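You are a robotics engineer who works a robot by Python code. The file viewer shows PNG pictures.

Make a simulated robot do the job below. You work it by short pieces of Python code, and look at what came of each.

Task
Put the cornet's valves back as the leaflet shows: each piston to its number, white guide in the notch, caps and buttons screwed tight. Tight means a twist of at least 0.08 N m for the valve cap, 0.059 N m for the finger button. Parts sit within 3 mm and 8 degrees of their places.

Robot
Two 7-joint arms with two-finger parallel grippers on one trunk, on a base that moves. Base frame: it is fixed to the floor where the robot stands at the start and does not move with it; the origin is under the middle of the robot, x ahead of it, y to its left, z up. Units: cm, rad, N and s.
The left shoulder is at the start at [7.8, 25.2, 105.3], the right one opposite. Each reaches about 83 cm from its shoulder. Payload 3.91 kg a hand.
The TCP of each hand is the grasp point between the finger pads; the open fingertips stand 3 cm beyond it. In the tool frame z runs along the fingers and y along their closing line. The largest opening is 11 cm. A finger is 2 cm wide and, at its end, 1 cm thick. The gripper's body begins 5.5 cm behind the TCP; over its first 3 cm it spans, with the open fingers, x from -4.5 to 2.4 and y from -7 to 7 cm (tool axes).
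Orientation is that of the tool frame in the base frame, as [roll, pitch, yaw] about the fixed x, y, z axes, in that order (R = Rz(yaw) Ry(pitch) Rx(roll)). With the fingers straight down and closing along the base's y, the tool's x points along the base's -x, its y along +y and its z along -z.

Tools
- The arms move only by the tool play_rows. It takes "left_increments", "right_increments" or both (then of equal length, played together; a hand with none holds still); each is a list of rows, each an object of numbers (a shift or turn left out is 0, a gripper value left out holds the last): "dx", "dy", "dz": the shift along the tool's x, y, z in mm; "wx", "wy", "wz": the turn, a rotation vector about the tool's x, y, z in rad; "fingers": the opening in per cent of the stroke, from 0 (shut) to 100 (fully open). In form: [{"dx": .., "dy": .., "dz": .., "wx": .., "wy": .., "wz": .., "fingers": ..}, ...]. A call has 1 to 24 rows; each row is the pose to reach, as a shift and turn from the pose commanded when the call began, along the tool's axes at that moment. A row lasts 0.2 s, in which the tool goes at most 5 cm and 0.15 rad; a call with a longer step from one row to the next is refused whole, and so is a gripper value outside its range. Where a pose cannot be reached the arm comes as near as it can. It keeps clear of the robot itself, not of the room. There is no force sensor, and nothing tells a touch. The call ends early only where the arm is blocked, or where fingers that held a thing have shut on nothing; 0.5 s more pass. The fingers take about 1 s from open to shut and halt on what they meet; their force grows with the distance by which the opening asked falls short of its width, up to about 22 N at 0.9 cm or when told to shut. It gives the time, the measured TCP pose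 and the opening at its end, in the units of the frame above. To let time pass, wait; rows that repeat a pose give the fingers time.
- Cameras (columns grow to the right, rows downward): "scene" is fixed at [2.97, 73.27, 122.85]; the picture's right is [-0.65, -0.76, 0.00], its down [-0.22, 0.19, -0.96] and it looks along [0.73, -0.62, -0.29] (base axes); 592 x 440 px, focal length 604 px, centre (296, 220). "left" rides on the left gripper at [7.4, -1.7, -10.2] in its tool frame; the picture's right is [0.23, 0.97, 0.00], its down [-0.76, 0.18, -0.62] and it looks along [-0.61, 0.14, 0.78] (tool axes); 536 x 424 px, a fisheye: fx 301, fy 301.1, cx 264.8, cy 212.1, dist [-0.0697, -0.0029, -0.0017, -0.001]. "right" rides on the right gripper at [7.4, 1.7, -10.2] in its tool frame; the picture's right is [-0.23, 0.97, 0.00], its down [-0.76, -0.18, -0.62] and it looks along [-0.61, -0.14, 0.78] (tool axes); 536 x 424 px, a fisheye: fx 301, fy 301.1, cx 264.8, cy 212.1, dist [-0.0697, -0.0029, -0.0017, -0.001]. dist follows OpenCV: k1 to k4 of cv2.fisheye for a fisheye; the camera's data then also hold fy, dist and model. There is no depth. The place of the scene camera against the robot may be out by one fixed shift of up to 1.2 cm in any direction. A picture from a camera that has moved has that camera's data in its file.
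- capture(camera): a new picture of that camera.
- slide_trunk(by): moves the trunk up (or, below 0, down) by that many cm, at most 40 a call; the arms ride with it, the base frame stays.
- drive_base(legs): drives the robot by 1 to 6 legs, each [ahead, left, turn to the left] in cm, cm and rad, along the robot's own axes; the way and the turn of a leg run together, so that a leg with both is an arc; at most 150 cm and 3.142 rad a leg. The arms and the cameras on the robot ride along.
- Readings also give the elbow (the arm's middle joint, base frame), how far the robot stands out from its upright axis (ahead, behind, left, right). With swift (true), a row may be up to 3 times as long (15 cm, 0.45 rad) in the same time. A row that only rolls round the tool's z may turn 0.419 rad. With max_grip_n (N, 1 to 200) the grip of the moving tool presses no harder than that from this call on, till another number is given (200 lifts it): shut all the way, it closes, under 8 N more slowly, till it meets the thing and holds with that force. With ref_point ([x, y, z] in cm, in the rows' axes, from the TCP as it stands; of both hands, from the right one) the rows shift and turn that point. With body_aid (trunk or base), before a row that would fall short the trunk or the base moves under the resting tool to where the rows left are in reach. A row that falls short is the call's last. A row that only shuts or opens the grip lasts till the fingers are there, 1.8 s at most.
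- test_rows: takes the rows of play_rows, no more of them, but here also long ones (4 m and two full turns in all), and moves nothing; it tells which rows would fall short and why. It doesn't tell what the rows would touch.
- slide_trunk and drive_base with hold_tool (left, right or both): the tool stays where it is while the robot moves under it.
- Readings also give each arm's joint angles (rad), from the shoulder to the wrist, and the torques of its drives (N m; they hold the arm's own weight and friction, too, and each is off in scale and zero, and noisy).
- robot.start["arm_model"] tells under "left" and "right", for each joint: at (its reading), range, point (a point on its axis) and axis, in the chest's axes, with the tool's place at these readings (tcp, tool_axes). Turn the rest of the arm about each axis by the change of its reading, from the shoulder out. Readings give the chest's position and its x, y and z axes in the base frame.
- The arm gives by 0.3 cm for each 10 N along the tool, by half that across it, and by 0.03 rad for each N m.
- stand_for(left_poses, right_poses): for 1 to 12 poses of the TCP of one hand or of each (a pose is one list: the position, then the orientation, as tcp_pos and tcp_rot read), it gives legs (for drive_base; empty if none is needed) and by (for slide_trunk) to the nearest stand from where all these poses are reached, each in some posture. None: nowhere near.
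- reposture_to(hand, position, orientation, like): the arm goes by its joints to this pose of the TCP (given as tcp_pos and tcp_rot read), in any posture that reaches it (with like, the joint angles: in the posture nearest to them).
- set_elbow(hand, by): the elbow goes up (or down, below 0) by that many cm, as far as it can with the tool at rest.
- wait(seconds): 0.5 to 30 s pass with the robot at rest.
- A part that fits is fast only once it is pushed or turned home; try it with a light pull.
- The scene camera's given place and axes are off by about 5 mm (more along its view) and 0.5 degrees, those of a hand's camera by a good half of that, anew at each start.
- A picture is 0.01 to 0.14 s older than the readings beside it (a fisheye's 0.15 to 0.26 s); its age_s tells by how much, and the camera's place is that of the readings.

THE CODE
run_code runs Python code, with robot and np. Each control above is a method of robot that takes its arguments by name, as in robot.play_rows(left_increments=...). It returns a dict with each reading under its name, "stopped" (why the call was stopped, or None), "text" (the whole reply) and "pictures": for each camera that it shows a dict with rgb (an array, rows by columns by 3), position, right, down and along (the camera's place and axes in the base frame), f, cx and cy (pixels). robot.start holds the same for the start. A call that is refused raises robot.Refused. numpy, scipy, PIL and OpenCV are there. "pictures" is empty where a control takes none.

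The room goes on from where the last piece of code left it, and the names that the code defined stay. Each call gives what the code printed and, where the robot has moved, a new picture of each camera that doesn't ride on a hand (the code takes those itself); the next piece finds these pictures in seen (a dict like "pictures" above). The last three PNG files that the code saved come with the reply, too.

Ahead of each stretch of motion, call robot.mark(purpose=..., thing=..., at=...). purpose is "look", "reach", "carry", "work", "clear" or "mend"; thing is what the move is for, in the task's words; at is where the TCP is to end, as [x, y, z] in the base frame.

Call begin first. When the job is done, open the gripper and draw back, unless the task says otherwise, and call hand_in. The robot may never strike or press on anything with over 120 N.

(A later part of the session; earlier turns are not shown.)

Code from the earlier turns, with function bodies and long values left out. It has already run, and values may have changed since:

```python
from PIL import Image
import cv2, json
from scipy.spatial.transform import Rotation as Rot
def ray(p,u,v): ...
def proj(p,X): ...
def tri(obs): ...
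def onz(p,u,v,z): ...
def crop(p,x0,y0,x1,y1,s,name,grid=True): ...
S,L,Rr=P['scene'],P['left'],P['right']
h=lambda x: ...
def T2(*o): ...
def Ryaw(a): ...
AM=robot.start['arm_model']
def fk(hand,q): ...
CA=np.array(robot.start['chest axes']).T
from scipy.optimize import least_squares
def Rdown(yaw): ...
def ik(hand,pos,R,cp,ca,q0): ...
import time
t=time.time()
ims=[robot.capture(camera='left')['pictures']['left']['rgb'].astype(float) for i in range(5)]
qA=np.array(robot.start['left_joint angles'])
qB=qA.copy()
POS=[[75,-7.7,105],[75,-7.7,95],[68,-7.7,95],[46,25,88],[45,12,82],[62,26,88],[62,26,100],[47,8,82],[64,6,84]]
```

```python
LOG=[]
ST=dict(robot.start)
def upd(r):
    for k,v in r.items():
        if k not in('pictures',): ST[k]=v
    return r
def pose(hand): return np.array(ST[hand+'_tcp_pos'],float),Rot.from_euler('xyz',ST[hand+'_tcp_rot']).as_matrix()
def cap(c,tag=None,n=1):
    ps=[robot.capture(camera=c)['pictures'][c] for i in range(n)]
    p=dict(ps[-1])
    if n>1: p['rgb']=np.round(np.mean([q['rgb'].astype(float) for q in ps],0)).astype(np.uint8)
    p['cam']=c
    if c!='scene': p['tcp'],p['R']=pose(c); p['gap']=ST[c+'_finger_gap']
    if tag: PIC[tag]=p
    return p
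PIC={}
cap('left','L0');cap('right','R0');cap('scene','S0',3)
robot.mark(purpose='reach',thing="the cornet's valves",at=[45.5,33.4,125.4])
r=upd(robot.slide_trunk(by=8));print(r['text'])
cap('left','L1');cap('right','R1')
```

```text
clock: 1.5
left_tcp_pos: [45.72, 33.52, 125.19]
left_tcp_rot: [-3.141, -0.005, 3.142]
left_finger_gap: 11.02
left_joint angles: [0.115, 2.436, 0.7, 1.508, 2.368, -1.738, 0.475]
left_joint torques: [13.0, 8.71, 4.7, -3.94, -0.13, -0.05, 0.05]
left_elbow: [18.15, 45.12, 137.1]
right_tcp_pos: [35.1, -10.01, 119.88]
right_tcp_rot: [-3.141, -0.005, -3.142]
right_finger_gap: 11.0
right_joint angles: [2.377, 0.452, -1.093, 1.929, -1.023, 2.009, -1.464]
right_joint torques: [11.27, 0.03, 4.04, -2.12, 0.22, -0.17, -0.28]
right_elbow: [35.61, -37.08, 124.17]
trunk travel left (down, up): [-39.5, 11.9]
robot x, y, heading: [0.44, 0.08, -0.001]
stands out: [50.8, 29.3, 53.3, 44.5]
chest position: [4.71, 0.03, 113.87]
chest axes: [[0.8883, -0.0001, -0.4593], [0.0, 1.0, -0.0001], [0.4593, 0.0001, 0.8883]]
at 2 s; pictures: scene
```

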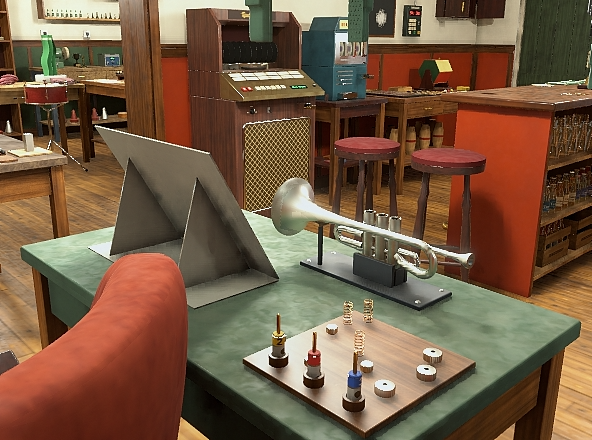

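```python
robot.mark(purpose='reach',thing="the cornet's valves",at=[57.2,8.5,125.2])
r=upd(robot.drive_base(legs=[[11.5,-25,0]]));print(r['text'])
def full(p,name,s=2): crop(p,0,0,p['rgb'].shape[1],p['rgb'].shape[0],s,name)
full(cap('left','L2'),'a.png');full(cap('right','R2'),'b.png')
```

```text
clock: 4.7
left_tcp_pos: [57.39, 8.31, 125.41]
left_tcp_rot: [-3.14, -0.002, 3.138]
left_finger_gap: 11.02
left_joint angles: [0.115, 2.438, 0.702, 1.508, 2.368, -1.738, 0.475]
left_joint torques: [12.66, 8.45, 4.47, -3.99, -0.22, -0.03, 0.11]
left_elbow: [29.53, 19.88, 137.38]
right_tcp_pos: [46.59, -35.29, 119.92]
right_tcp_rot: [-3.14, -0.002, 3.136]
right_finger_gap: 11.0
right_joint angles: [2.379, 0.452, -1.091, 1.929, -1.023, 2.011, -1.464]
right_joint torques: [10.58, -0.36, 3.75, -2.61, 0.18, -0.26, -0.29]
right_elbow: [47.05, -62.33, 124.5]
trunk travel left (down, up): [-39.4, 12.0]
robot x, y, heading: [11.31, -25.0, -0.006]
stands out: [50.7, 29.3, 53.2, 44.5]
chest position: [16.23, -25.01, 113.95]
chest axes: [[0.8885, -0.004, -0.4589], [0.0047, 1.0, 0.0004], [0.4589, -0.0025, 0.8885]]
at 5 s; pictures: scene, a.png, b.png
```

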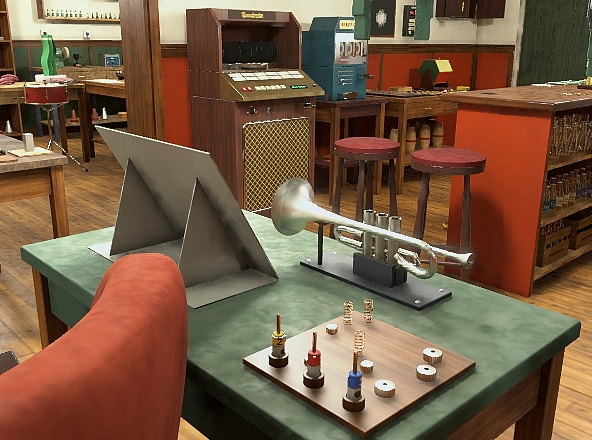

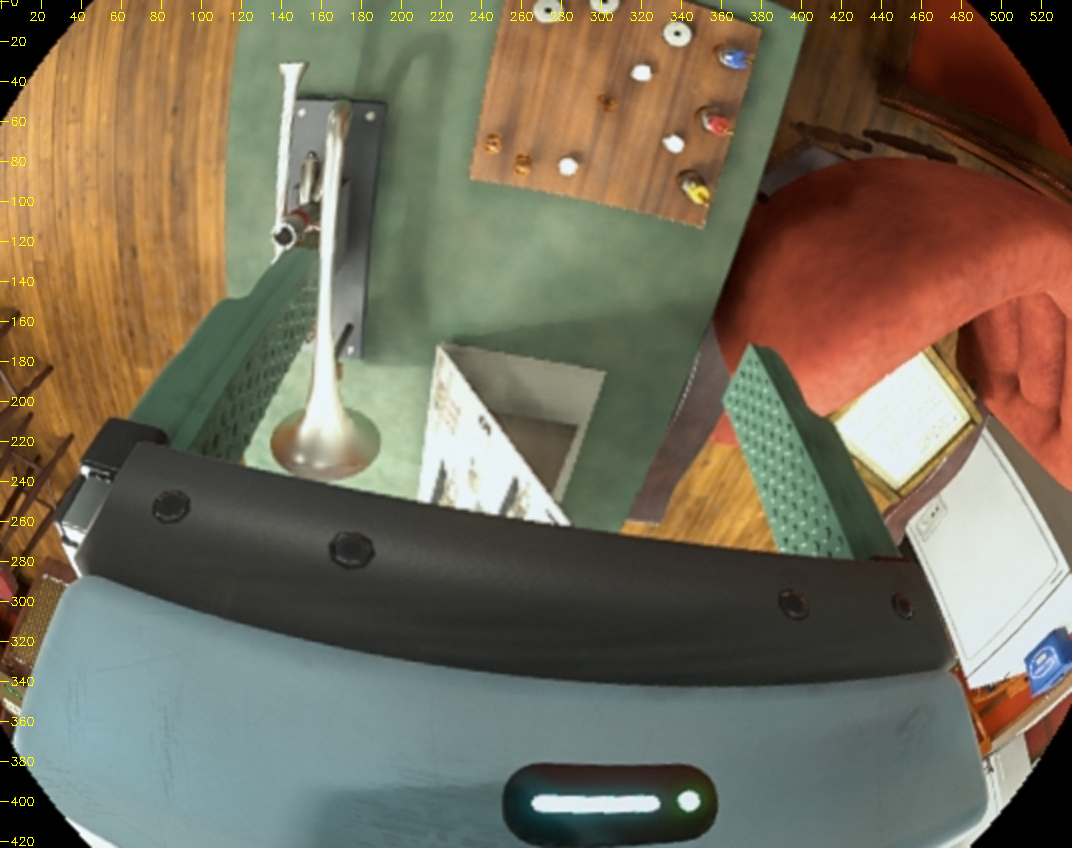

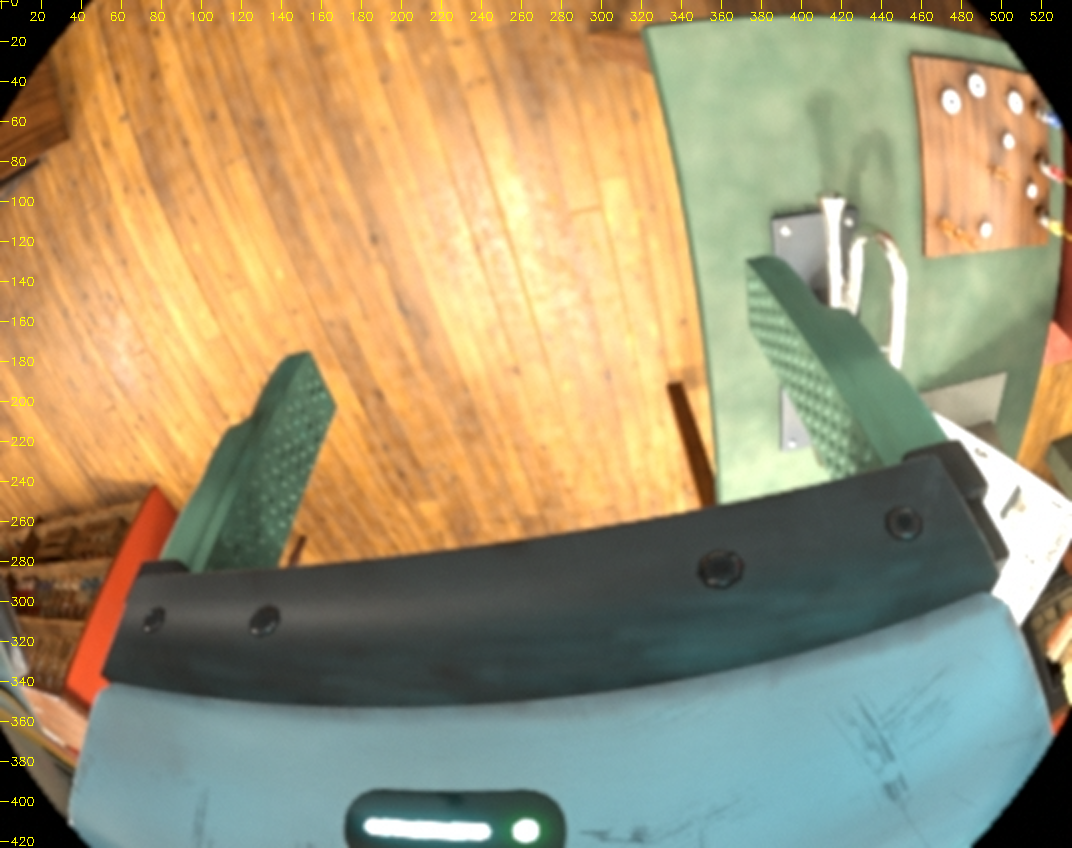

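```python
def chest(): return np.array(ST['chest position']),np.array(ST['chest axes']).T
CAMT={}
for c,tags in (('left',['L0','L1','L2']),('right',['R0','R1','R2'])):
    ts=[];Rs=[]
    for t in tags:
        p=PIC[t];ts.append(p['R'].T@(p['position']-p['tcp']));Rs.append(p['R'].T@np.c_[p['right'],p['down'],p['along']])
    print(c,np.round(ts,3)); print(np.round(Rs[0],4),np.round(Rs[2],4))
    CAMT[c]=(np.mean(ts,0),Rot.from_matrix(Rs).mean().as_matrix())
def campose(hand,pos,R):
    t,Rc=CAMT[hand];M=R@Rc
    p={k:PIC['L0'][k] for k in('f','fy','cx','cy','dist','model')}
    p.update(position=pos+R@t,right=M[:,0],down=M[:,1],along=M[:,2]);return p
LF=np.array([[86.5,4.5,78],[129,5.5,78],[129,20,104],[86,19,104]])
cp,ca=chest();rg=np.array(AM['left']['range'])
from scipy.optimize import minimize
def wfk(hand,q):
    cp,ca=chest();p,R,pts=fk(hand,q);return ca@p+cp,ca@R,[ca@x+cp for x in pts]
def cost(q):
    p,R,pts=wfk('left',q);c=campose('left',p,R);uv=proj(c,LF)
    area=0.5*abs(np.cross(uv[2]-uv[0],uv[3]-uv[1]))
    pen=0
    for a in np.linspace(0,1,5):
      for i in range(4):
        u,v=uv[i]*a+uv[(i+1)%4]*(1-a)
        pen+=max(0,15-v)**2+max(0,v-(225+(u-160)*.18))**2+min(max(0,170-u),max(0,v-112))**2+min(max(0,u-350),max(0,v-160))**2+max(0,80-u)**2+max(0,u-450)**2
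    pen+=10*max(0,107-p[2])**2+10*max(0,107-c['position'][2])**2
    return -np.sqrt(area)+0.1*pen+0.5*np.sum((q-np.array([2.3,.4,-1.7,1,1.8,-1.5,.7]))**2)
res=[]
for q7 in(-2,-1,0,1,2):
    s=minimize(cost,[2.3,.3,-1.7,.7,1.8,-1,q7],bounds=[(a+.25,b-.25) for a,b in rg]);p,R,pts=wfk('left',s.x);c=campose('left',p,R)
    res.append(s.x)
    print(round(s.fun,1),s.x.round(2),p.round(1),R[:,2].round(2),'cam',c['position'].round(1),proj(c,LF).round().tolist(),proj(c,[72,-7.5,92]).round())
```

```text
left [[  7.291  -1.562 -10.069]
 [  7.263  -1.623 -10.423]
 [  7.414  -1.683 -10.123]]
[[ 0.2275 -0.7618 -0.6064]
 [ 0.9737  0.1775  0.1425]
 [-0.0011 -0.6229  0.7823]] [[ 2.267e-01 -7.622e-01 -6.063e-01]
 [ 9.740e-01  1.779e-01  1.404e-01]
 [ 8.000e-04 -6.223e-01  7.828e-01]]
right [[  7.459   1.841 -10.376]
 [  7.322   1.571 -10.184]
 [  7.54    1.602 -10.268]]
[[-0.2276 -0.7616 -0.6067]
 [ 0.9738 -0.1774 -0.1426]
 [ 0.0011 -0.6233  0.782 ]] [[-2.259e-01 -7.611e-01 -6.081e-01]
 [ 9.742e-01 -1.760e-01 -1.415e-01]
 [ 7.000e-04 -6.243e-01  7.812e-01]]
358.4 [ 2.23  0.48 -2.12  1.07  1.19 -0.6  -0.78] [90.5  2.1 96.5] [ 0.76  0.04 -0.64] cam [ 82.5   9.3 103.2] [[58.0, 116.0], [327.0, 49.0], [481.0, 6.0], [329.0, 12.0]] [ 33. 419.]
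400.0 [ 2.21  0.5  -1.98  1.18  1.05 -0.64 -0.5 ] [89.7 -2.6 98.7] [ 0.8  -0.05 -0.6 ] cam [ 80.9   5.2 103.3] [[55.0, 12.0], [319.0, 14.0], [483.0, 7.0], [371.0, 23.0]] [-40. 336.]
-136.0 [-0.58  2.32  0.36  0.91 -2.61 -0.77 -2.69] [ 82.4  24.9 105.3] [ 0.76 -0.48 -0.43] cam [ 75.7  35.7 105.2] [[88.0, 88.0], [280.0, 14.0], [416.0, 55.0], [250.0, 186.0]] [ 68. 254.]
-112.1 [ 2.03  0.85 -2.32  0.28 -2.44 -1.3   1.48] [ 79.7  32.  104.8] [ 0.78 -0.62 -0.08] cam [ 73.6  39.8 112.7] [[315.0, 254.0], [198.0, 120.0], [163.0, 15.0], [337.0, 126.0]] [448. 241.]
-136.0 [-0.58  2.32  0.36  0.91 -2.61 -0.77 -2.69] [ 82.4  24.9 105.3] [ 0.76 -0.48 -0.43] cam [ 75.7  35.7 105.2] [[88.0, 88.0], [280.0, 14.0], [416.0, 55.0], [250.0, 186.0]] [ 68. 254.]
at 5 s; pictures: none, as the robot has not moved
```

```python
nL=np.array([0.02,-0.87,0.49]);cL=LF.mean(0)
def cost2(q):
    p,R,pts=wfk('left',q);c=campose('left',p,R)
    d=c['position']-cL;dist=np.linalg.norm(d);co=d@nL/dist
    uv=proj(c,cL)
    return -3000*co/dist+0.01*np.sum((uv-[262,130])**2)+10*max(0,107-p[2])**2+10*max(0,107-c['position'][2])**2+0.5*np.sum((q-np.array([2.3,.4,-1.7,1,1.8,-1.5,.7]))**2)
res=[]
for q0 in([2.3,0,-1.7,.7,1.8,-1,-1],[2.3,0,-1.7,.7,1.8,-1,1],[2.3,-.1,-1.7,.7,2.6,-1,0],[2.3,-.1,-1,.7,2.6,-1,0],[2.3,-.1,-1,.7,0,1,0],[2.3,-.1,-1,.7,0,1,2],[2.3,-.1,-1,.7,0,1,-2],[2.3,-.1,-2.2,.7,2.6,-1,0]):
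    s=minimize(cost2,q0,bounds=[(a+.15,b-.15) for a,b in rg]);p,R,pts=wfk('left',s.x);c=campose('left',p,R)
    res.append(s.x)
    print(round(s.fun,1),s.x.round(2),p.round(1),R[:,2].round(2),'cam',c['position'].round(1),proj(c,LF).round().tolist(),proj(c,[72,-7.5,92]).round())
```

```text
13.6 [-1.   -0.25  2.42  0.19  2.12  0.28  0.05] [-62.4 -19.1 113.4] [-0.92 -0.39  0.1 ] cam [-55.9  -8.2 113.1] [[265.0, 214.0], [266.0, 227.0], [279.0, 67.0], [282.0, -20.0]] [268. 319.]
-68.6 [ 2.18  0.01 -1.97  0.18  1.43 -0.91  2.44] [ 95.4   0.9 106.9] [ 0.71  0.3  -0.64] cam [ 92.4  -8.1 115.3] [[442.0, 238.0], [290.0, 15.0], [114.0, 60.0], [224.0, 366.0]] [542. 365.]
-62.0 [ 2.21 -0.01 -2.27  0.36  1.34 -0.92 -2.85] [ 95.3  -0.5 106.9] [ 0.73  0.46 -0.5 ] cam [ 92.9  -7.8 116.9] [[345.0, 315.0], [353.0, 54.0], [191.0, -13.0], [105.0, 303.0]] [376. 473.]
-41.9 [ 1.81 -0.05 -0.99  0.45  2.71 -1.86  1.72] [ 67.2 -28.7 109.7] [-0.65 -0.73  0.19] cam [ 76.3 -21.6 114.9] [[268.0, 555.0], [243.0, 254.0], [606.0, -997.0], [251.0, 189.0]] [344. 547.]
-62.0 [ 2.21 -0.01 -2.42  0.21 -1.33  0.85 -0.47] [ 95.7   1.1 106.9] [ 0.72  0.32 -0.61] cam [ 93.   -7.3 116. ] [[420.0, 267.0], [308.0, 21.0], [127.0, 34.0], [188.0, 360.0]] [505. 403.]
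-68.6 [ 2.18  0.01 -1.97  0.18  1.43 -0.91  2.44] [ 95.4   0.9 106.9] [ 0.71  0.3  -0.64] cam [ 92.4  -8.1 115.3] [[442.0, 238.0], [290.0, 15.0], [114.0, 60.0], [224.0, 366.0]] [542. 365.]
-38.3 [ 1.97  0.04 -1.3   0.44  0.57  1.86  0.8 ] [ 70.8 -19.5 125.2] [-0.53 -0.47  0.7 ] cam [ 77.8 -21.3 114.8] [[413.0, -70.0], [-127.0, -599.0], [353.0, 353.0], [239.0, 548.0]] [181. 277.]
-68.6 [ 2.19 -0.   -2.19  0.19  1.64 -0.89  2.44] [ 95.4   0.9 106.9] [ 0.71  0.3  -0.64] cam [ 92.4  -8.1 115.3] [[442.0, 239.0], [290.0, 15.0], [115.0, 60.0], [223.0, 366.0]] [541. 366.]
at 5 s; pictures: none, as the robot has not moved
```

```python
def Rtilt(yaw,pitch,roll=0): return Rot.from_euler('z',yaw).as_matrix()@Rot.from_euler('y',-pitch).as_matrix()@Rdown(roll)
for yaw,pitch,roll,w in [(.55,.72,0,[78,-12,120]),(.55,.72,-.3,[78,-12,120]),(.6,.72,-.5,[78,-12,120]),(.65,.72,-.5,[78,-12,120]),(.65,.8,-.5,[78,-13,118])]:
    R=Rtilt(yaw,pitch,roll);pos=np.array(w)+19*R[:,2];c=campose('left',pos,R)
    q,e,m=ik('left',pos,R,*chest(),[2.3,0,-1.7,.7,1.8,-1,0])
    print(pos.round(1),c['position'].round(1),proj(c,LF).round().tolist(),q.round(2),round(e,2),round(m,2))
```

```text
[ 88.7  -5.5 105.7] [ 79.1 -13.2 108.6] [[381.0, -14.0], [194.0, 97.0], [228.0, 241.0], [454.0, 245.0]] [ 2.13  0.18 -1.48  0.78  0.9  -1.41  1.17] 0.0 0.58
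[ 88.7  -5.5 105.7] [ 77.8 -11.4 108.5] [[343.0, -44.0], [211.0, 113.0], [280.0, 243.0], [492.0, 197.0]] [ 2.13  0.18 -1.49  0.78  0.9  -1.4   0.87] 0.0 0.58
[ 88.3  -4.9 105.7] [ 77.1 -10.1 108.6] [[305.0, -54.0], [212.0, 123.0], [299.0, 241.0], [498.0, 162.0]] [ 2.14  0.18 -1.51  0.78  0.91 -1.43  0.72] 0.0 0.58
[ 88.   -4.4 105.7] [ 77.  -10.1 108.6] [[298.0, -51.0], [199.0, 125.0], [285.0, 244.0], [485.0, 167.0]] [ 2.15  0.18 -1.54  0.78  0.92 -1.45  0.76] 0.0 0.56
[ 88.9  -4.8 104.8] [ 77.8 -10.6 106.7] [[304.0, -66.0], [196.0, 110.0], [285.0, 229.0], [493.0, 164.0]] [ 2.11  0.16 -1.5   0.78  0.79 -1.43  0.79] 0.0 0.56
at 5 s; pictures: none, as the robot has not moved
```

```python
from scipy.ndimage import distance_transform_edt, map_coordinates
mask=np.zeros((424+400,536+400),np.uint8)
poly=np.array([[5,100],[70,3],[470,3],[533,100],[533,280],[450,278],[385,172],[375,170],[360,198],[388,277],[250,255],[120,230],[160,160],[160,124],[145,124],[108,150],[65,208],[5,208]])+200
cv2.fillPoly(mask,[poly.astype(np.int32)],1)
sd=distance_transform_edt(1-mask)-distance_transform_edt(mask)
grid=np.array([(LF[0]*(1-a)+LF[1]*a)*(1-b)+(LF[3]*(1-a)+LF[2]*a)*b for a in np.linspace(0,1,9) for b in np.linspace(0,1,9)])
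def cost3(q):
    p,R,pts=wfk('left',q);c=campose('left',p,R)
    d=c['position']-cL;dist=np.linalg.norm(d);co=d@nL/dist
    uv=proj(c,grid)+200;s=map_coordinates(sd,[uv[:,1],uv[:,0]],order=1,mode='nearest')
    return -3000*co/dist+0.05*np.sum(np.maximum(0,s+2)**2)+10*max(0,106-p[2])**2
res=[]
for q7 in(-.5,0.2,.8,1.4,2.2):
    bd=[(a+.25,b-.25) for a,b in rg];bd[3]=(.5,2)
    s=minimize(cost3,[2.2,.1,-1.5,.7,1.0,-1.4,q7],bounds=bd,method='SLSQP');p,R,pts=wfk('left',s.x);c=campose('left',p,R)
    res.append(s.x)
    print(round(s.fun,1),s.x.round(2),p.round(1),R[:,2].round(2),'cam',c['position'].round(1),proj(c,LF).round().tolist(),proj(c,[72,-7.5,92]).round())
for w in ([76,-17,124],[78,-14,124]):
  for r0 in (-.5,.3,1.2):
    def c4(x):
        R=Rtilt(*x);c=campose('left',np.array(w)+19*R[:,2],R);uv=proj(c,grid)+200;s=map_coordinates(sd,[uv[:,1],uv[:,0]],order=1,mode='nearest');return np.sum(np.maximum(0,s+8)**2)
    s=minimize(c4,[.7,.6,r0],method='Nelder-Mead');R=Rtilt(*s.x);pos=np.array(w)+19*R[:,2];c=campose('left',pos,R)
    q,e,m=ik('left',pos,R,*chest(),[2.3,0,-1.7,.7,1.8,-1,0])
    print(w,s.x.round(2),round(s.fun),pos.round(1),c['position'].round(1),proj(c,LF).round().tolist(),q.round(2),round(e,2),round(m,2))
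```

```text
-44.3 [ 2.01 -0.05 -1.11  0.5   0.22 -1.68  0.01] [ 86.6  -3.5 106. ] [ 0.39  0.69 -0.61] cam [ 75.7  -8.6 110. ] [[129.0, 9.0], [185.0, 197.0], [325.0, 231.0], [411.0, 41.0]] [ 29. -48.]
-51.3 [ 2.07 -0.15 -0.52  0.5  -0.1  -1.38  1.18] [ 91.1 -10.  116.2] [ 0.71  0.36 -0.6 ] cam [ 82.4 -19.1 117.4] [[475.0, 10.0], [269.0, 18.0], [251.0, 152.0], [464.0, 215.0]] [567.  31.]
-51.6 [ 2.17 -0.07 -1.16  0.5   0.47 -1.35  1.35] [ 91.1 -10.8 115.2] [ 0.72  0.38 -0.59] cam [ 82.4 -19.9 116.1] [[475.0, 10.0], [267.0, 19.0], [253.0, 153.0], [464.0, 217.0]] [570.  37.]
-45.9 [ 2.18  0.23 -1.07  0.5   0.8  -1.28  1.35] [ 92.    5.  114.4] [ 0.65  0.19 -0.74] cam [ 84.7  -4.  119.5] [[464.0, 18.0], [232.0, 14.0], [161.0, 147.0], [426.0, 242.0]] [555.   9.]
-48.2 [ 2.32  0.22 -1.68  0.72  1.14 -1.32  2.05] [ 89.6  -1.3 113.6] [ 0.61  0.33 -0.72] cam [ 85.2 -11.8 119.2] [[447.0, 84.0], [230.0, 1.0], [130.0, 114.0], [335.0, 269.0]] [574. 132.]
[76, -17, 124] [ 0.74  0.61 -0.56] 843 [ 84.   -9.6 108.4] [ 73.8 -15.6 112.7] [[307.0, -2.0], [210.0, 153.0], [289.0, 261.0], [459.0, 174.0]] [ 2.28  0.1  -1.69  0.79  1.2  -1.57  0.85] 0.0 0.44
[76, -17, 124] [0.66 0.65 0.31] 332 [ 85.1 -10.  108.8] [ 78.4 -19.9 113.1] [[370.0, 50.0], [167.0, 87.0], [158.0, 224.0], [363.0, 265.0]] [ 2.26  0.1  -1.64  0.79  1.12 -1.54  1.64] 0.0 0.47
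[76, -17, 124] [0.66 0.83 0.82] 328 [ 87.   -8.4 111.2] [ 83.1 -19.7 115.2] [[421.0, 82.0], [212.0, 3.0], [131.0, 122.0], [312.0, 259.0]] [ 2.21  0.1  -1.5   0.79  0.81 -1.54  2.13] 0.0 0.46
[78, -14, 124] [ 0.71  0.58 -0.52] 1347 [ 85.9  -7.2 108.1] [ 75.7 -13.1 112.7] [[307.0, -11.0], [207.0, 153.0], [285.0, 268.0], [468.0, 177.0]] [ 2.24  0.09 -1.61  0.66  1.15 -1.53  0.74] 0.0 0.48
[78, -14, 124] [0.59 0.86 0.69] 626 [ 90.   -6.  111.6] [ 84.3 -16.9 114.8] [[455.0, 61.0], [228.0, 8.0], [162.0, 140.0], [370.0, 264.0]] [ 2.17  0.09 -1.37  0.66  0.7  -1.42  1.83] 0.0 0.49
[78, -14, 124] [0.68 0.78 0.86] 1026 [ 88.4  -5.6 110.5] [ 85.  -16.8 115.3] [[421.0, 82.0], [203.0, -4.0], [111.0, 118.0], [303.0, 267.0]] [ 2.18  0.09 -1.43  0.66  0.8  -1.5   2.07] 0.0 0.49
at 5 s; pictures: none, as the robot has not moved
```

```python
R=Rtilt(.66,.65,.31);pos=np.array([76,-17,124])+19*R[:,2]
q,e,m=ik('left',pos,R,*chest(),[2.3,0,-1.7,.7,1.8,-1,0])
qs=np.array(ST['left_joint angles'])
for a in np.linspace(0,1,9): print(wfk('left',qs*(1-a)+q*a)[0].round(0))
def row_to(p0,R0,p,R,f=None):
    d=R0.T@(np.asarray(p)-p0)*10;w=Rot.from_matrix(R0.T@R).as_rotvec()
    r=dict(zip(['dx','dy','dz','wx','wy','wz'],[float(x) for x in np.r_[d,w]]))
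    if f is not None: r['fingers']=float(f)
    return r
print(robot.test_rows(left_increments=[row_to(*pose('left'),pos,R)])['text'])
robot.mark(purpose='look',thing='the leaflet',at=pos.round(1).tolist())
try:
    r=upd(robot.reposture_to(hand='left',position=pos.tolist(),orientation=Rot.from_matrix(R).as_euler('xyz').tolist(),like=q.tolist()));print(r['text'])
    full(cap('left','L3',3),'a.png')
except robot.Refused as e: print('refused',e)
```

```text
[ 57.   8. 125.]
[ 55.  25. 125.]
[ 52.  37. 116.]
[ 53.  40. 104.]
[60. 34. 93.]
[68. 23. 88.]
[76. 11. 89.]
[82. -0. 97.]
[ 85. -10. 109.]
left hand would fall short: row 1 (row 1: joint 2 at its end (1 is at the shoulder); short by 16.3 cm and 0.506 rad; another posture of the arm reaches the last pose; with body_aid the robot looks for a place from which the rows are in reach)
clock: 11.4
left_tcp_pos: [85.04, -9.89, 108.86]
left_tcp_rot: [-2.909, 0.613, -2.099]
left_finger_gap: 11.02
left_joint angles: [2.215, 0.105, -1.524, 0.799, 1.012, -1.578, 1.623]
left_joint torques: [22.93, 1.36, 4.42, 0.84, -0.67, 0.19, 0.07]
left_elbow: [51.21, 0.14, 118.88]
right_tcp_pos: [46.59, -35.25, 119.93]
right_tcp_rot: [-3.14, -0.001, 3.136]
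right_finger_gap: 11.0
right_joint angles: [2.377, 0.452, -1.091, 1.929, -1.023, 2.009, -1.464]
right_joint torques: [10.34, -0.44, 3.68, -2.82, 0.17, -0.26, -0.34]
right_elbow: [47.05, -62.33, 124.5]
trunk travel left (down, up): [-39.4, 12.0]
robot x, y, heading: [11.32, -25.01, -0.006]
stands out: [80.4, 29.3, 32.7, 44.5]
chest position: [16.23, -24.97, 113.98]
chest axes: [[0.8887, -0.0042, -0.4585], [0.0047, 1.0, -0.0001], [0.4585, -0.0021, 0.8887]]
at 11 s; pictures: scene, a.png
```

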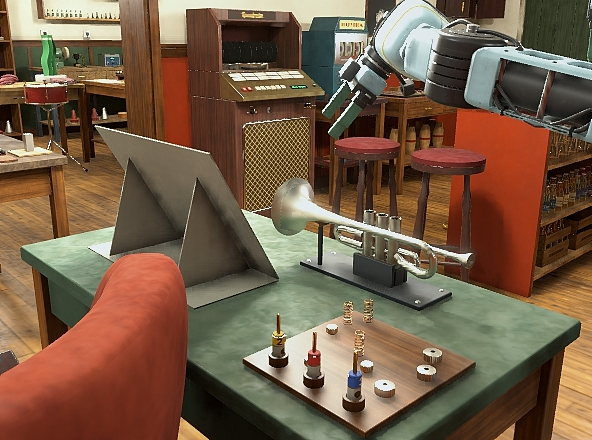

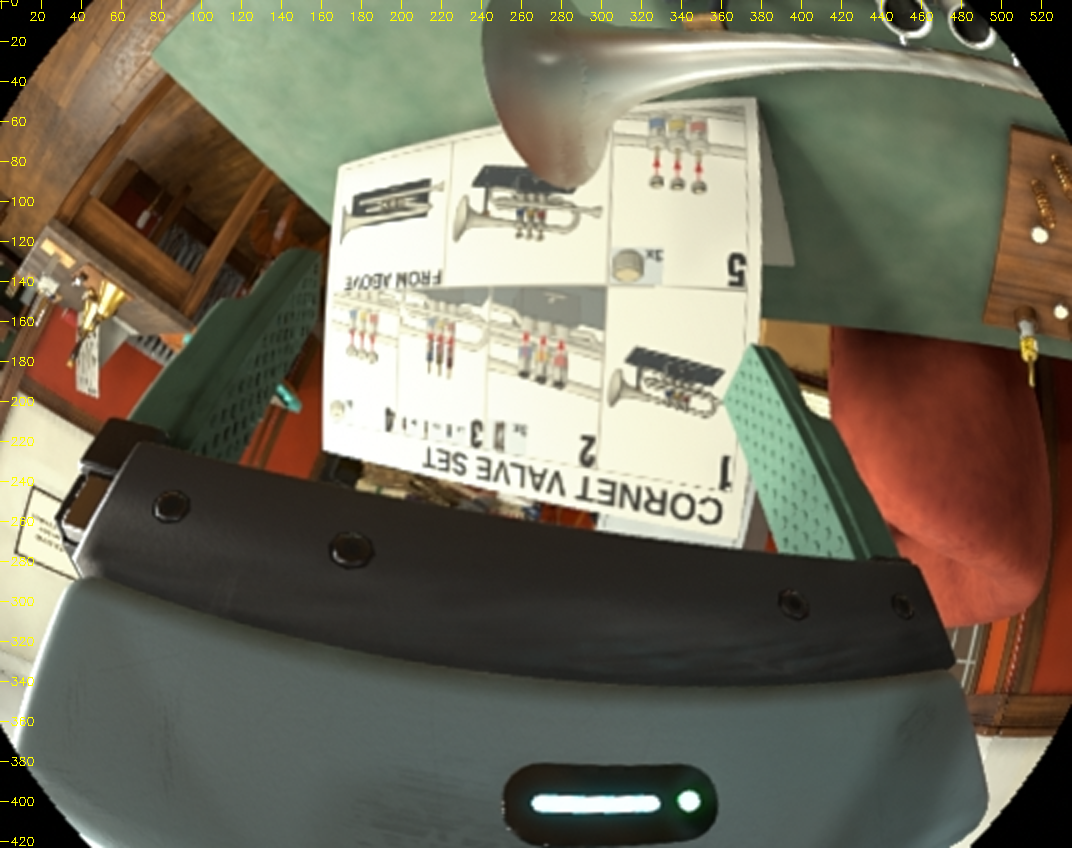

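```python
p=cap('left','L3',8)
def plane(p,O,ex,ey,w,hh,s):
    a,b=np.meshgrid(np.arange(int(w*s))/s,np.arange(int(hh*s))/s)
    uv=proj(p,O+a[...,None]*ex+b[...,None]*ey).astype(np.float32)
    return cv2.remap(p['rgb'],uv[...,0],uv[...,1],cv2.INTER_CUBIC)
ex=LF[2]-LF[3];ex=ex/np.linalg.norm(ex);ey=LF[0]-LF[3];ey=ey/np.linalg.norm(ey)
def sharp(p,a=1.0,s=1.0):
    q=dict(p);x=p['rgb'].astype(float);q['rgb']=np.clip(x+a*(x-cv2.GaussianBlur(x,(0,0),s)),0,255).astype(np.uint8);return q
Image.fromarray(plane(sharp(p),LF[3]-3*ex-2*ey,ex,ey,48,34,30)).save('a.png')
crop(p,420,0,520,50,10,'b.png');
```

```text
at 11 s; pictures: a.png, b.png
```

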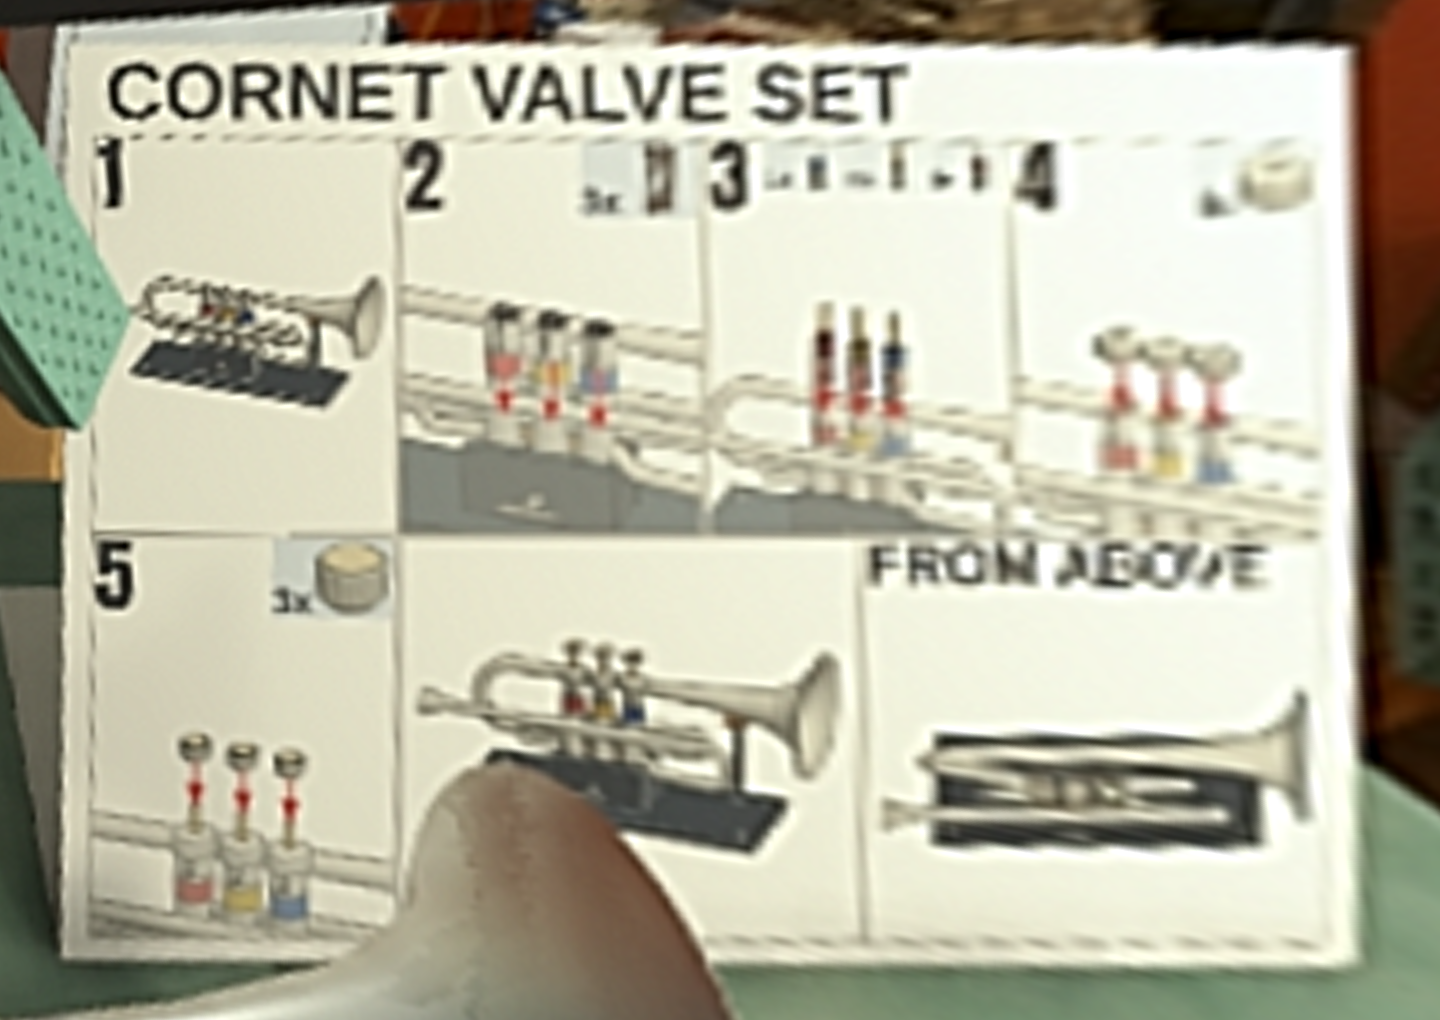

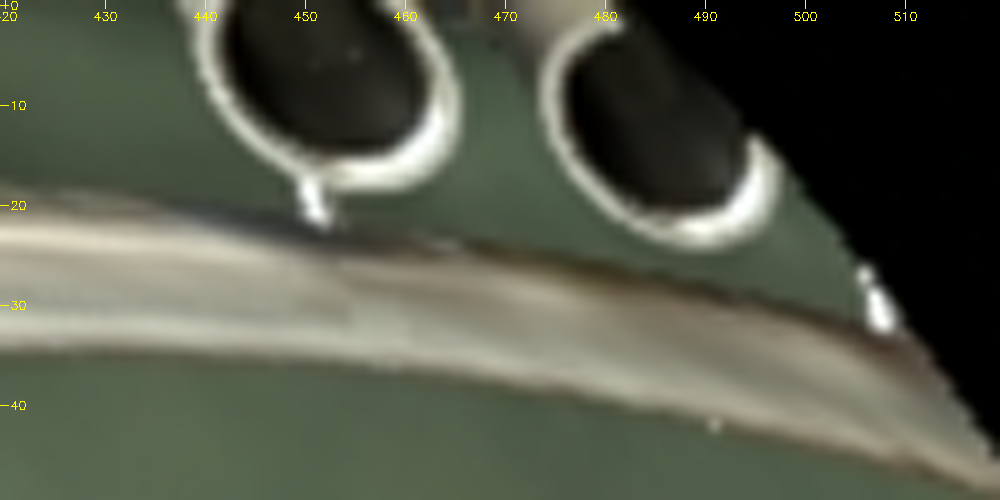

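```python
from scipy.spatial.transform import Slerp
CMD={'left':[pos.copy(),R.copy(),100.],'right':[*pose('right'),100.]}
HIST=[]
def play(hand,poses,**kw):
    # poses: list of (p,R,f)
    r=None
    for i in range(0,len(poses),24):
        ch=poses[i:i+24];p0,R0,f0=CMD[hand]
        rows=[row_to(p0,R0,p,R,f) for p,R,f in ch]
        for row in rows:
            for k in list(row):
                if k!='fingers' and abs(row[k])<1e-7: del row[k]
            if not row: row['dz']=0.0
        r=upd(robot.play_rows(**{hand+'_increments':rows},**kw))
        fl=[f for _,_,f in ch if f is not None]
        CMD[hand]=[np.array(ch[-1][0],float),ch[-1][1].copy(),fl[-1] if fl else f0]
        p,R=pose(hand)
        HIST.append((hand,CMD[hand][0].copy(),CMD[hand][1].copy(),p,R,dict(ST)))
        if r['stopped']: print('STOPPED',r['stopped'],r['text']);break
    return r
def status(hand='left'):
    p,R=pose(hand);c=CMD[hand]
    print('t',ST['clock'],'cmd',c[0].round(2),'err',(p-c[0]).round(2),Rot.from_matrix(R@c[1].T).as_rotvec().round(3),'gap',ST[hand+'_finger_gap'],'q',ST[hand+'_joint angles'],'tau',ST[hand+'_joint torques'],'chest z',ST['chest position'][2])
def path(hand,wps,v=4.0,w=0.13,rad=2.0,ease=True):
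    # wps: list of (p,R,f); corners rounded, eased at both ends
    P=[CMD[hand][0]];Rs=[CMD[hand][1]];F=[CMD[hand][2]]
    for p,R,f in wps:
        P.append(np.array(p,float));Rs.append(Rs[-1] if R is None else R);F.append(F[-1] if f is None else f)
    P=np.array(P);T=[0]
    for i in range(1,len(P)):
        T.append(T[-1]+max(np.linalg.norm(P[i]-P[i-1])/v,Rot.from_matrix(Rs[i-1].T@Rs[i]).magnitude()/w,1e-3))
    T=np.array(T);sl=Slerp(T,Rot.from_matrix(Rs))
    def at(t): return np.array([np.interp(t,T,P[:,k]) for k in range(3)])
    def sm(t):
        for i in range(1,len(T)-1):
            b=min(rad/v,(T[i]-T[i-1])/2,(T[i+1]-T[i])/2)
            if abs(t-T[i])<b:
                s=(t-T[i]+b)/(2*b);return (1-s)**2*at(T[i]-b)+2*s*(1-s)*P[i]+s*s*at(T[i]+b)
        return at(t)
    n=int(np.ceil(T[-1]+(1.0 if ease else 0)));n=max(n,2 if ease else 1)
    wt=np.ones(n)
    if ease: wt[0]=wt[-1]=0.5
    ts=np.minimum(np.cumsum(wt)/wt.sum()*T[-1],T[-1])
    chg=any(f is not None for _,_,f in wps)
    return [(sm(t),sl(t).as_matrix(),float(np.interp(t,T,F)) if chg else None) for t in ts]
def go(wps,hand='left',v=4.0,w=0.13,rad=2.0,**kw):
    r=play(hand,path(hand,wps,v,w,rad),**kw);status(hand);return r
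_cap=cap
def cap(c,tag=None,n=1):
    p=_cap(c,tag,n)
    if c!='scene': p['cmd']=(CMD[c][0].copy(),CMD[c][1].copy())
    return p
robot.mark(purpose='reach',thing='first spring',at=[63.5,6.5,85])
r=go([([72,-3,102],Rdown(0),None)]);print(r['text'])
full(cap('left','L4',3),'a.png');crop(PIC['L4'],200,20,320,170,7,'b.png');
```

```text
t 13.9 cmd [ 72.  -3. 102.] err [-0.11  0.03  0.05] [0.001 0.    0.002] gap 11.02 q [2.084, 0.56, -1.395, 1.3, 1.552, -1.768, 0.747] tau [20.56, 1.34, 6.65, 1.67, -0.16, -0.11, 0.17] chest z 114.23
clock: 13.9
left_tcp_pos: [71.89, -2.97, 102.05]
left_tcp_rot: [3.141, 0.0, -3.14]
left_finger_gap: 11.02
left_joint angles: [2.084, 0.56, -1.395, 1.3, 1.552, -1.768, 0.747]
left_joint torques: [20.56, 1.34, 6.65, 1.67, -0.16, -0.11, 0.17]
left_elbow: [48.07, 15.41, 115.23]
right_tcp_pos: [46.61, -35.28, 119.93]
right_tcp_rot: [3.142, -0.002, 3.136]
right_finger_gap: 11.0
right_joint angles: [2.372, 0.454, -1.094, 1.934, -1.026, 2.005, -1.464]
right_joint torques: [10.85, -0.63, 3.93, -2.56, 0.18, -0.24, -0.35]
right_elbow: [46.59, -62.41, 124.65]
left joints allow a turn about the tool's z of: [3.665, -2.269]
trunk travel left (down, up): [-39.4, 12.0]
robot x, y, heading: [11.32, -25.01, -0.006]
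stands out: [65.6, 29.2, 47.8, 44.6]
chest position: [16.14, -25.04, 114.23]
chest axes: [[0.8902, -0.0041, -0.4556], [0.0047, 1.0, 0.0001], [0.4556, -0.0023, 0.8902]]
at 14 s; pictures: scene, a.png, b.png
```

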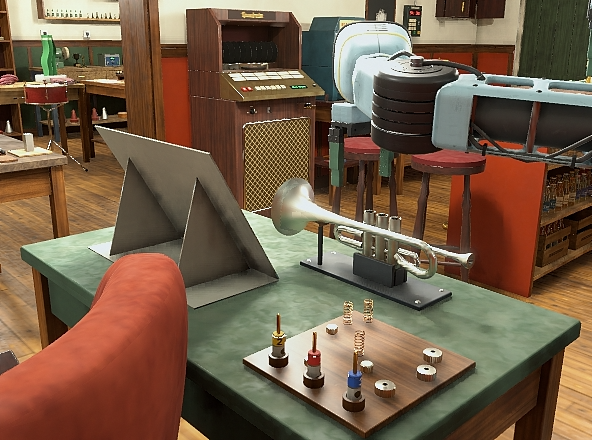

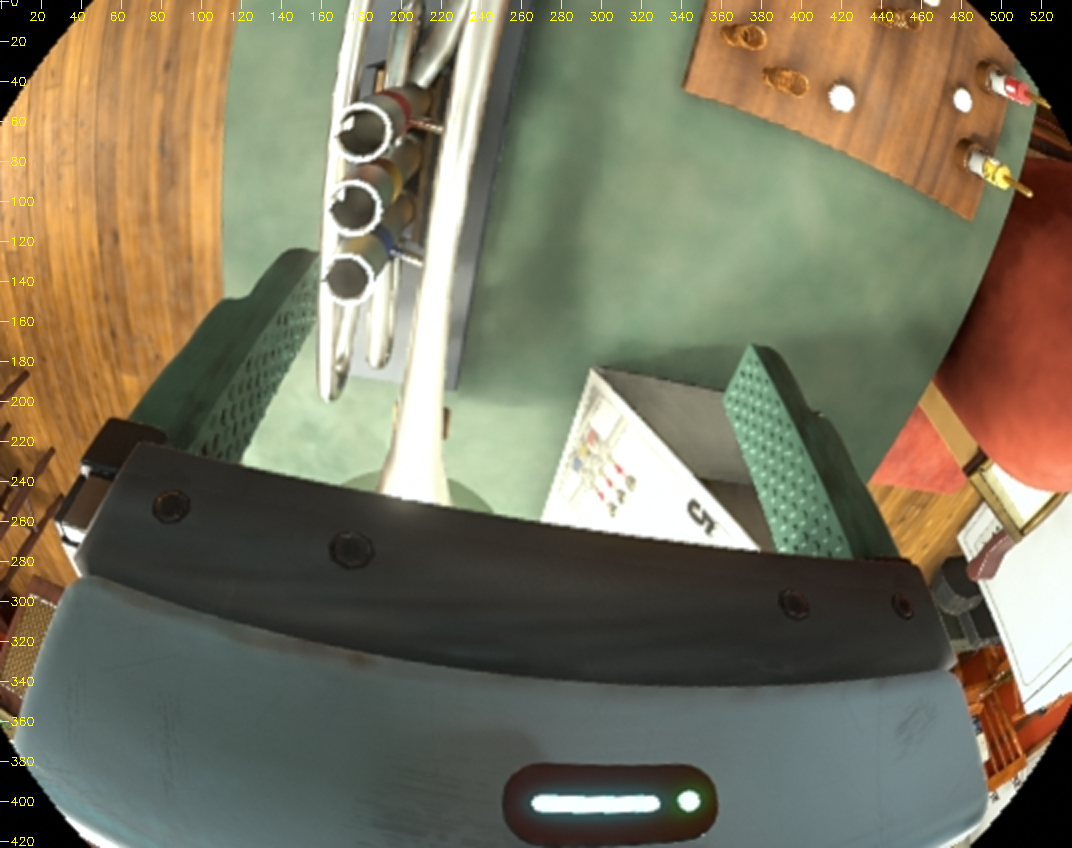

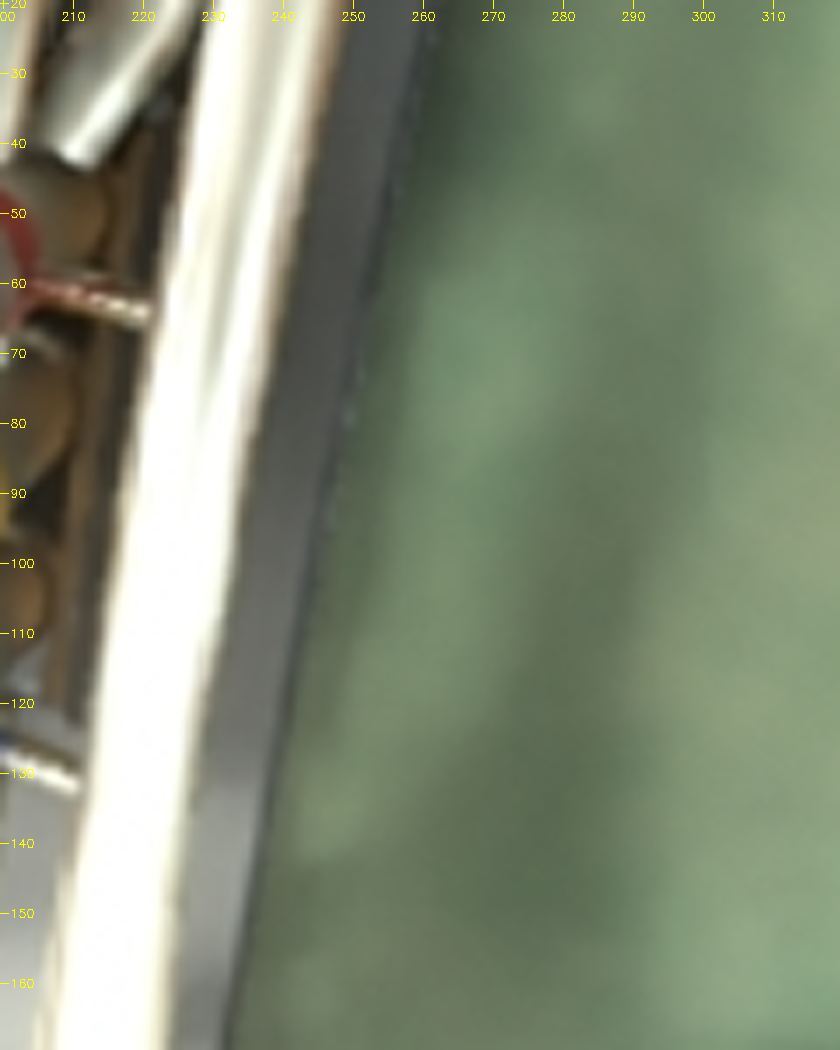

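```python
def top(p,c,z,wx,wy,s,name=None,grid=1.0):
    # top view: image right = +x, image up = +y
    O=np.array([c[0]-wx/2,c[1]+wy/2,z]);im=plane(p,O,np.array([1.,0,0]),np.array([0,-1.,0]),wx,wy,s).copy()
    if grid:
        for x in np.arange(np.ceil(O[0]/grid)*grid,O[0]+wx,grid):
            X=int(round((x-O[0])*s));cv2.line(im,(X,0),(X,8),(0,255,255),1);cv2.putText(im,'%g'%x,(X-10,20),0,.4,(0,255,255),1)
        for y in np.arange(np.ceil((O[1]-wy)/grid)*grid,O[1],grid):
            Y=int(round((O[1]-y)*s));cv2.line(im,(0,Y),(8,Y),(0,255,255),1);cv2.putText(im,'%g'%y,(10,Y+4),0,.4,(0,255,255),1)
    if name: Image.fromarray(im).save(name)
    return im
top(PIC['L4'],(71.5,-8),92.3,11,5,100,'a.png');crop(PIC['L4'],155,40,225,160,9,'b.png');crop(PIC['L2'],120,0,400,130,5,'c.png');
```

```text
at 14 s; pictures: a.png, b.png, c.png
```

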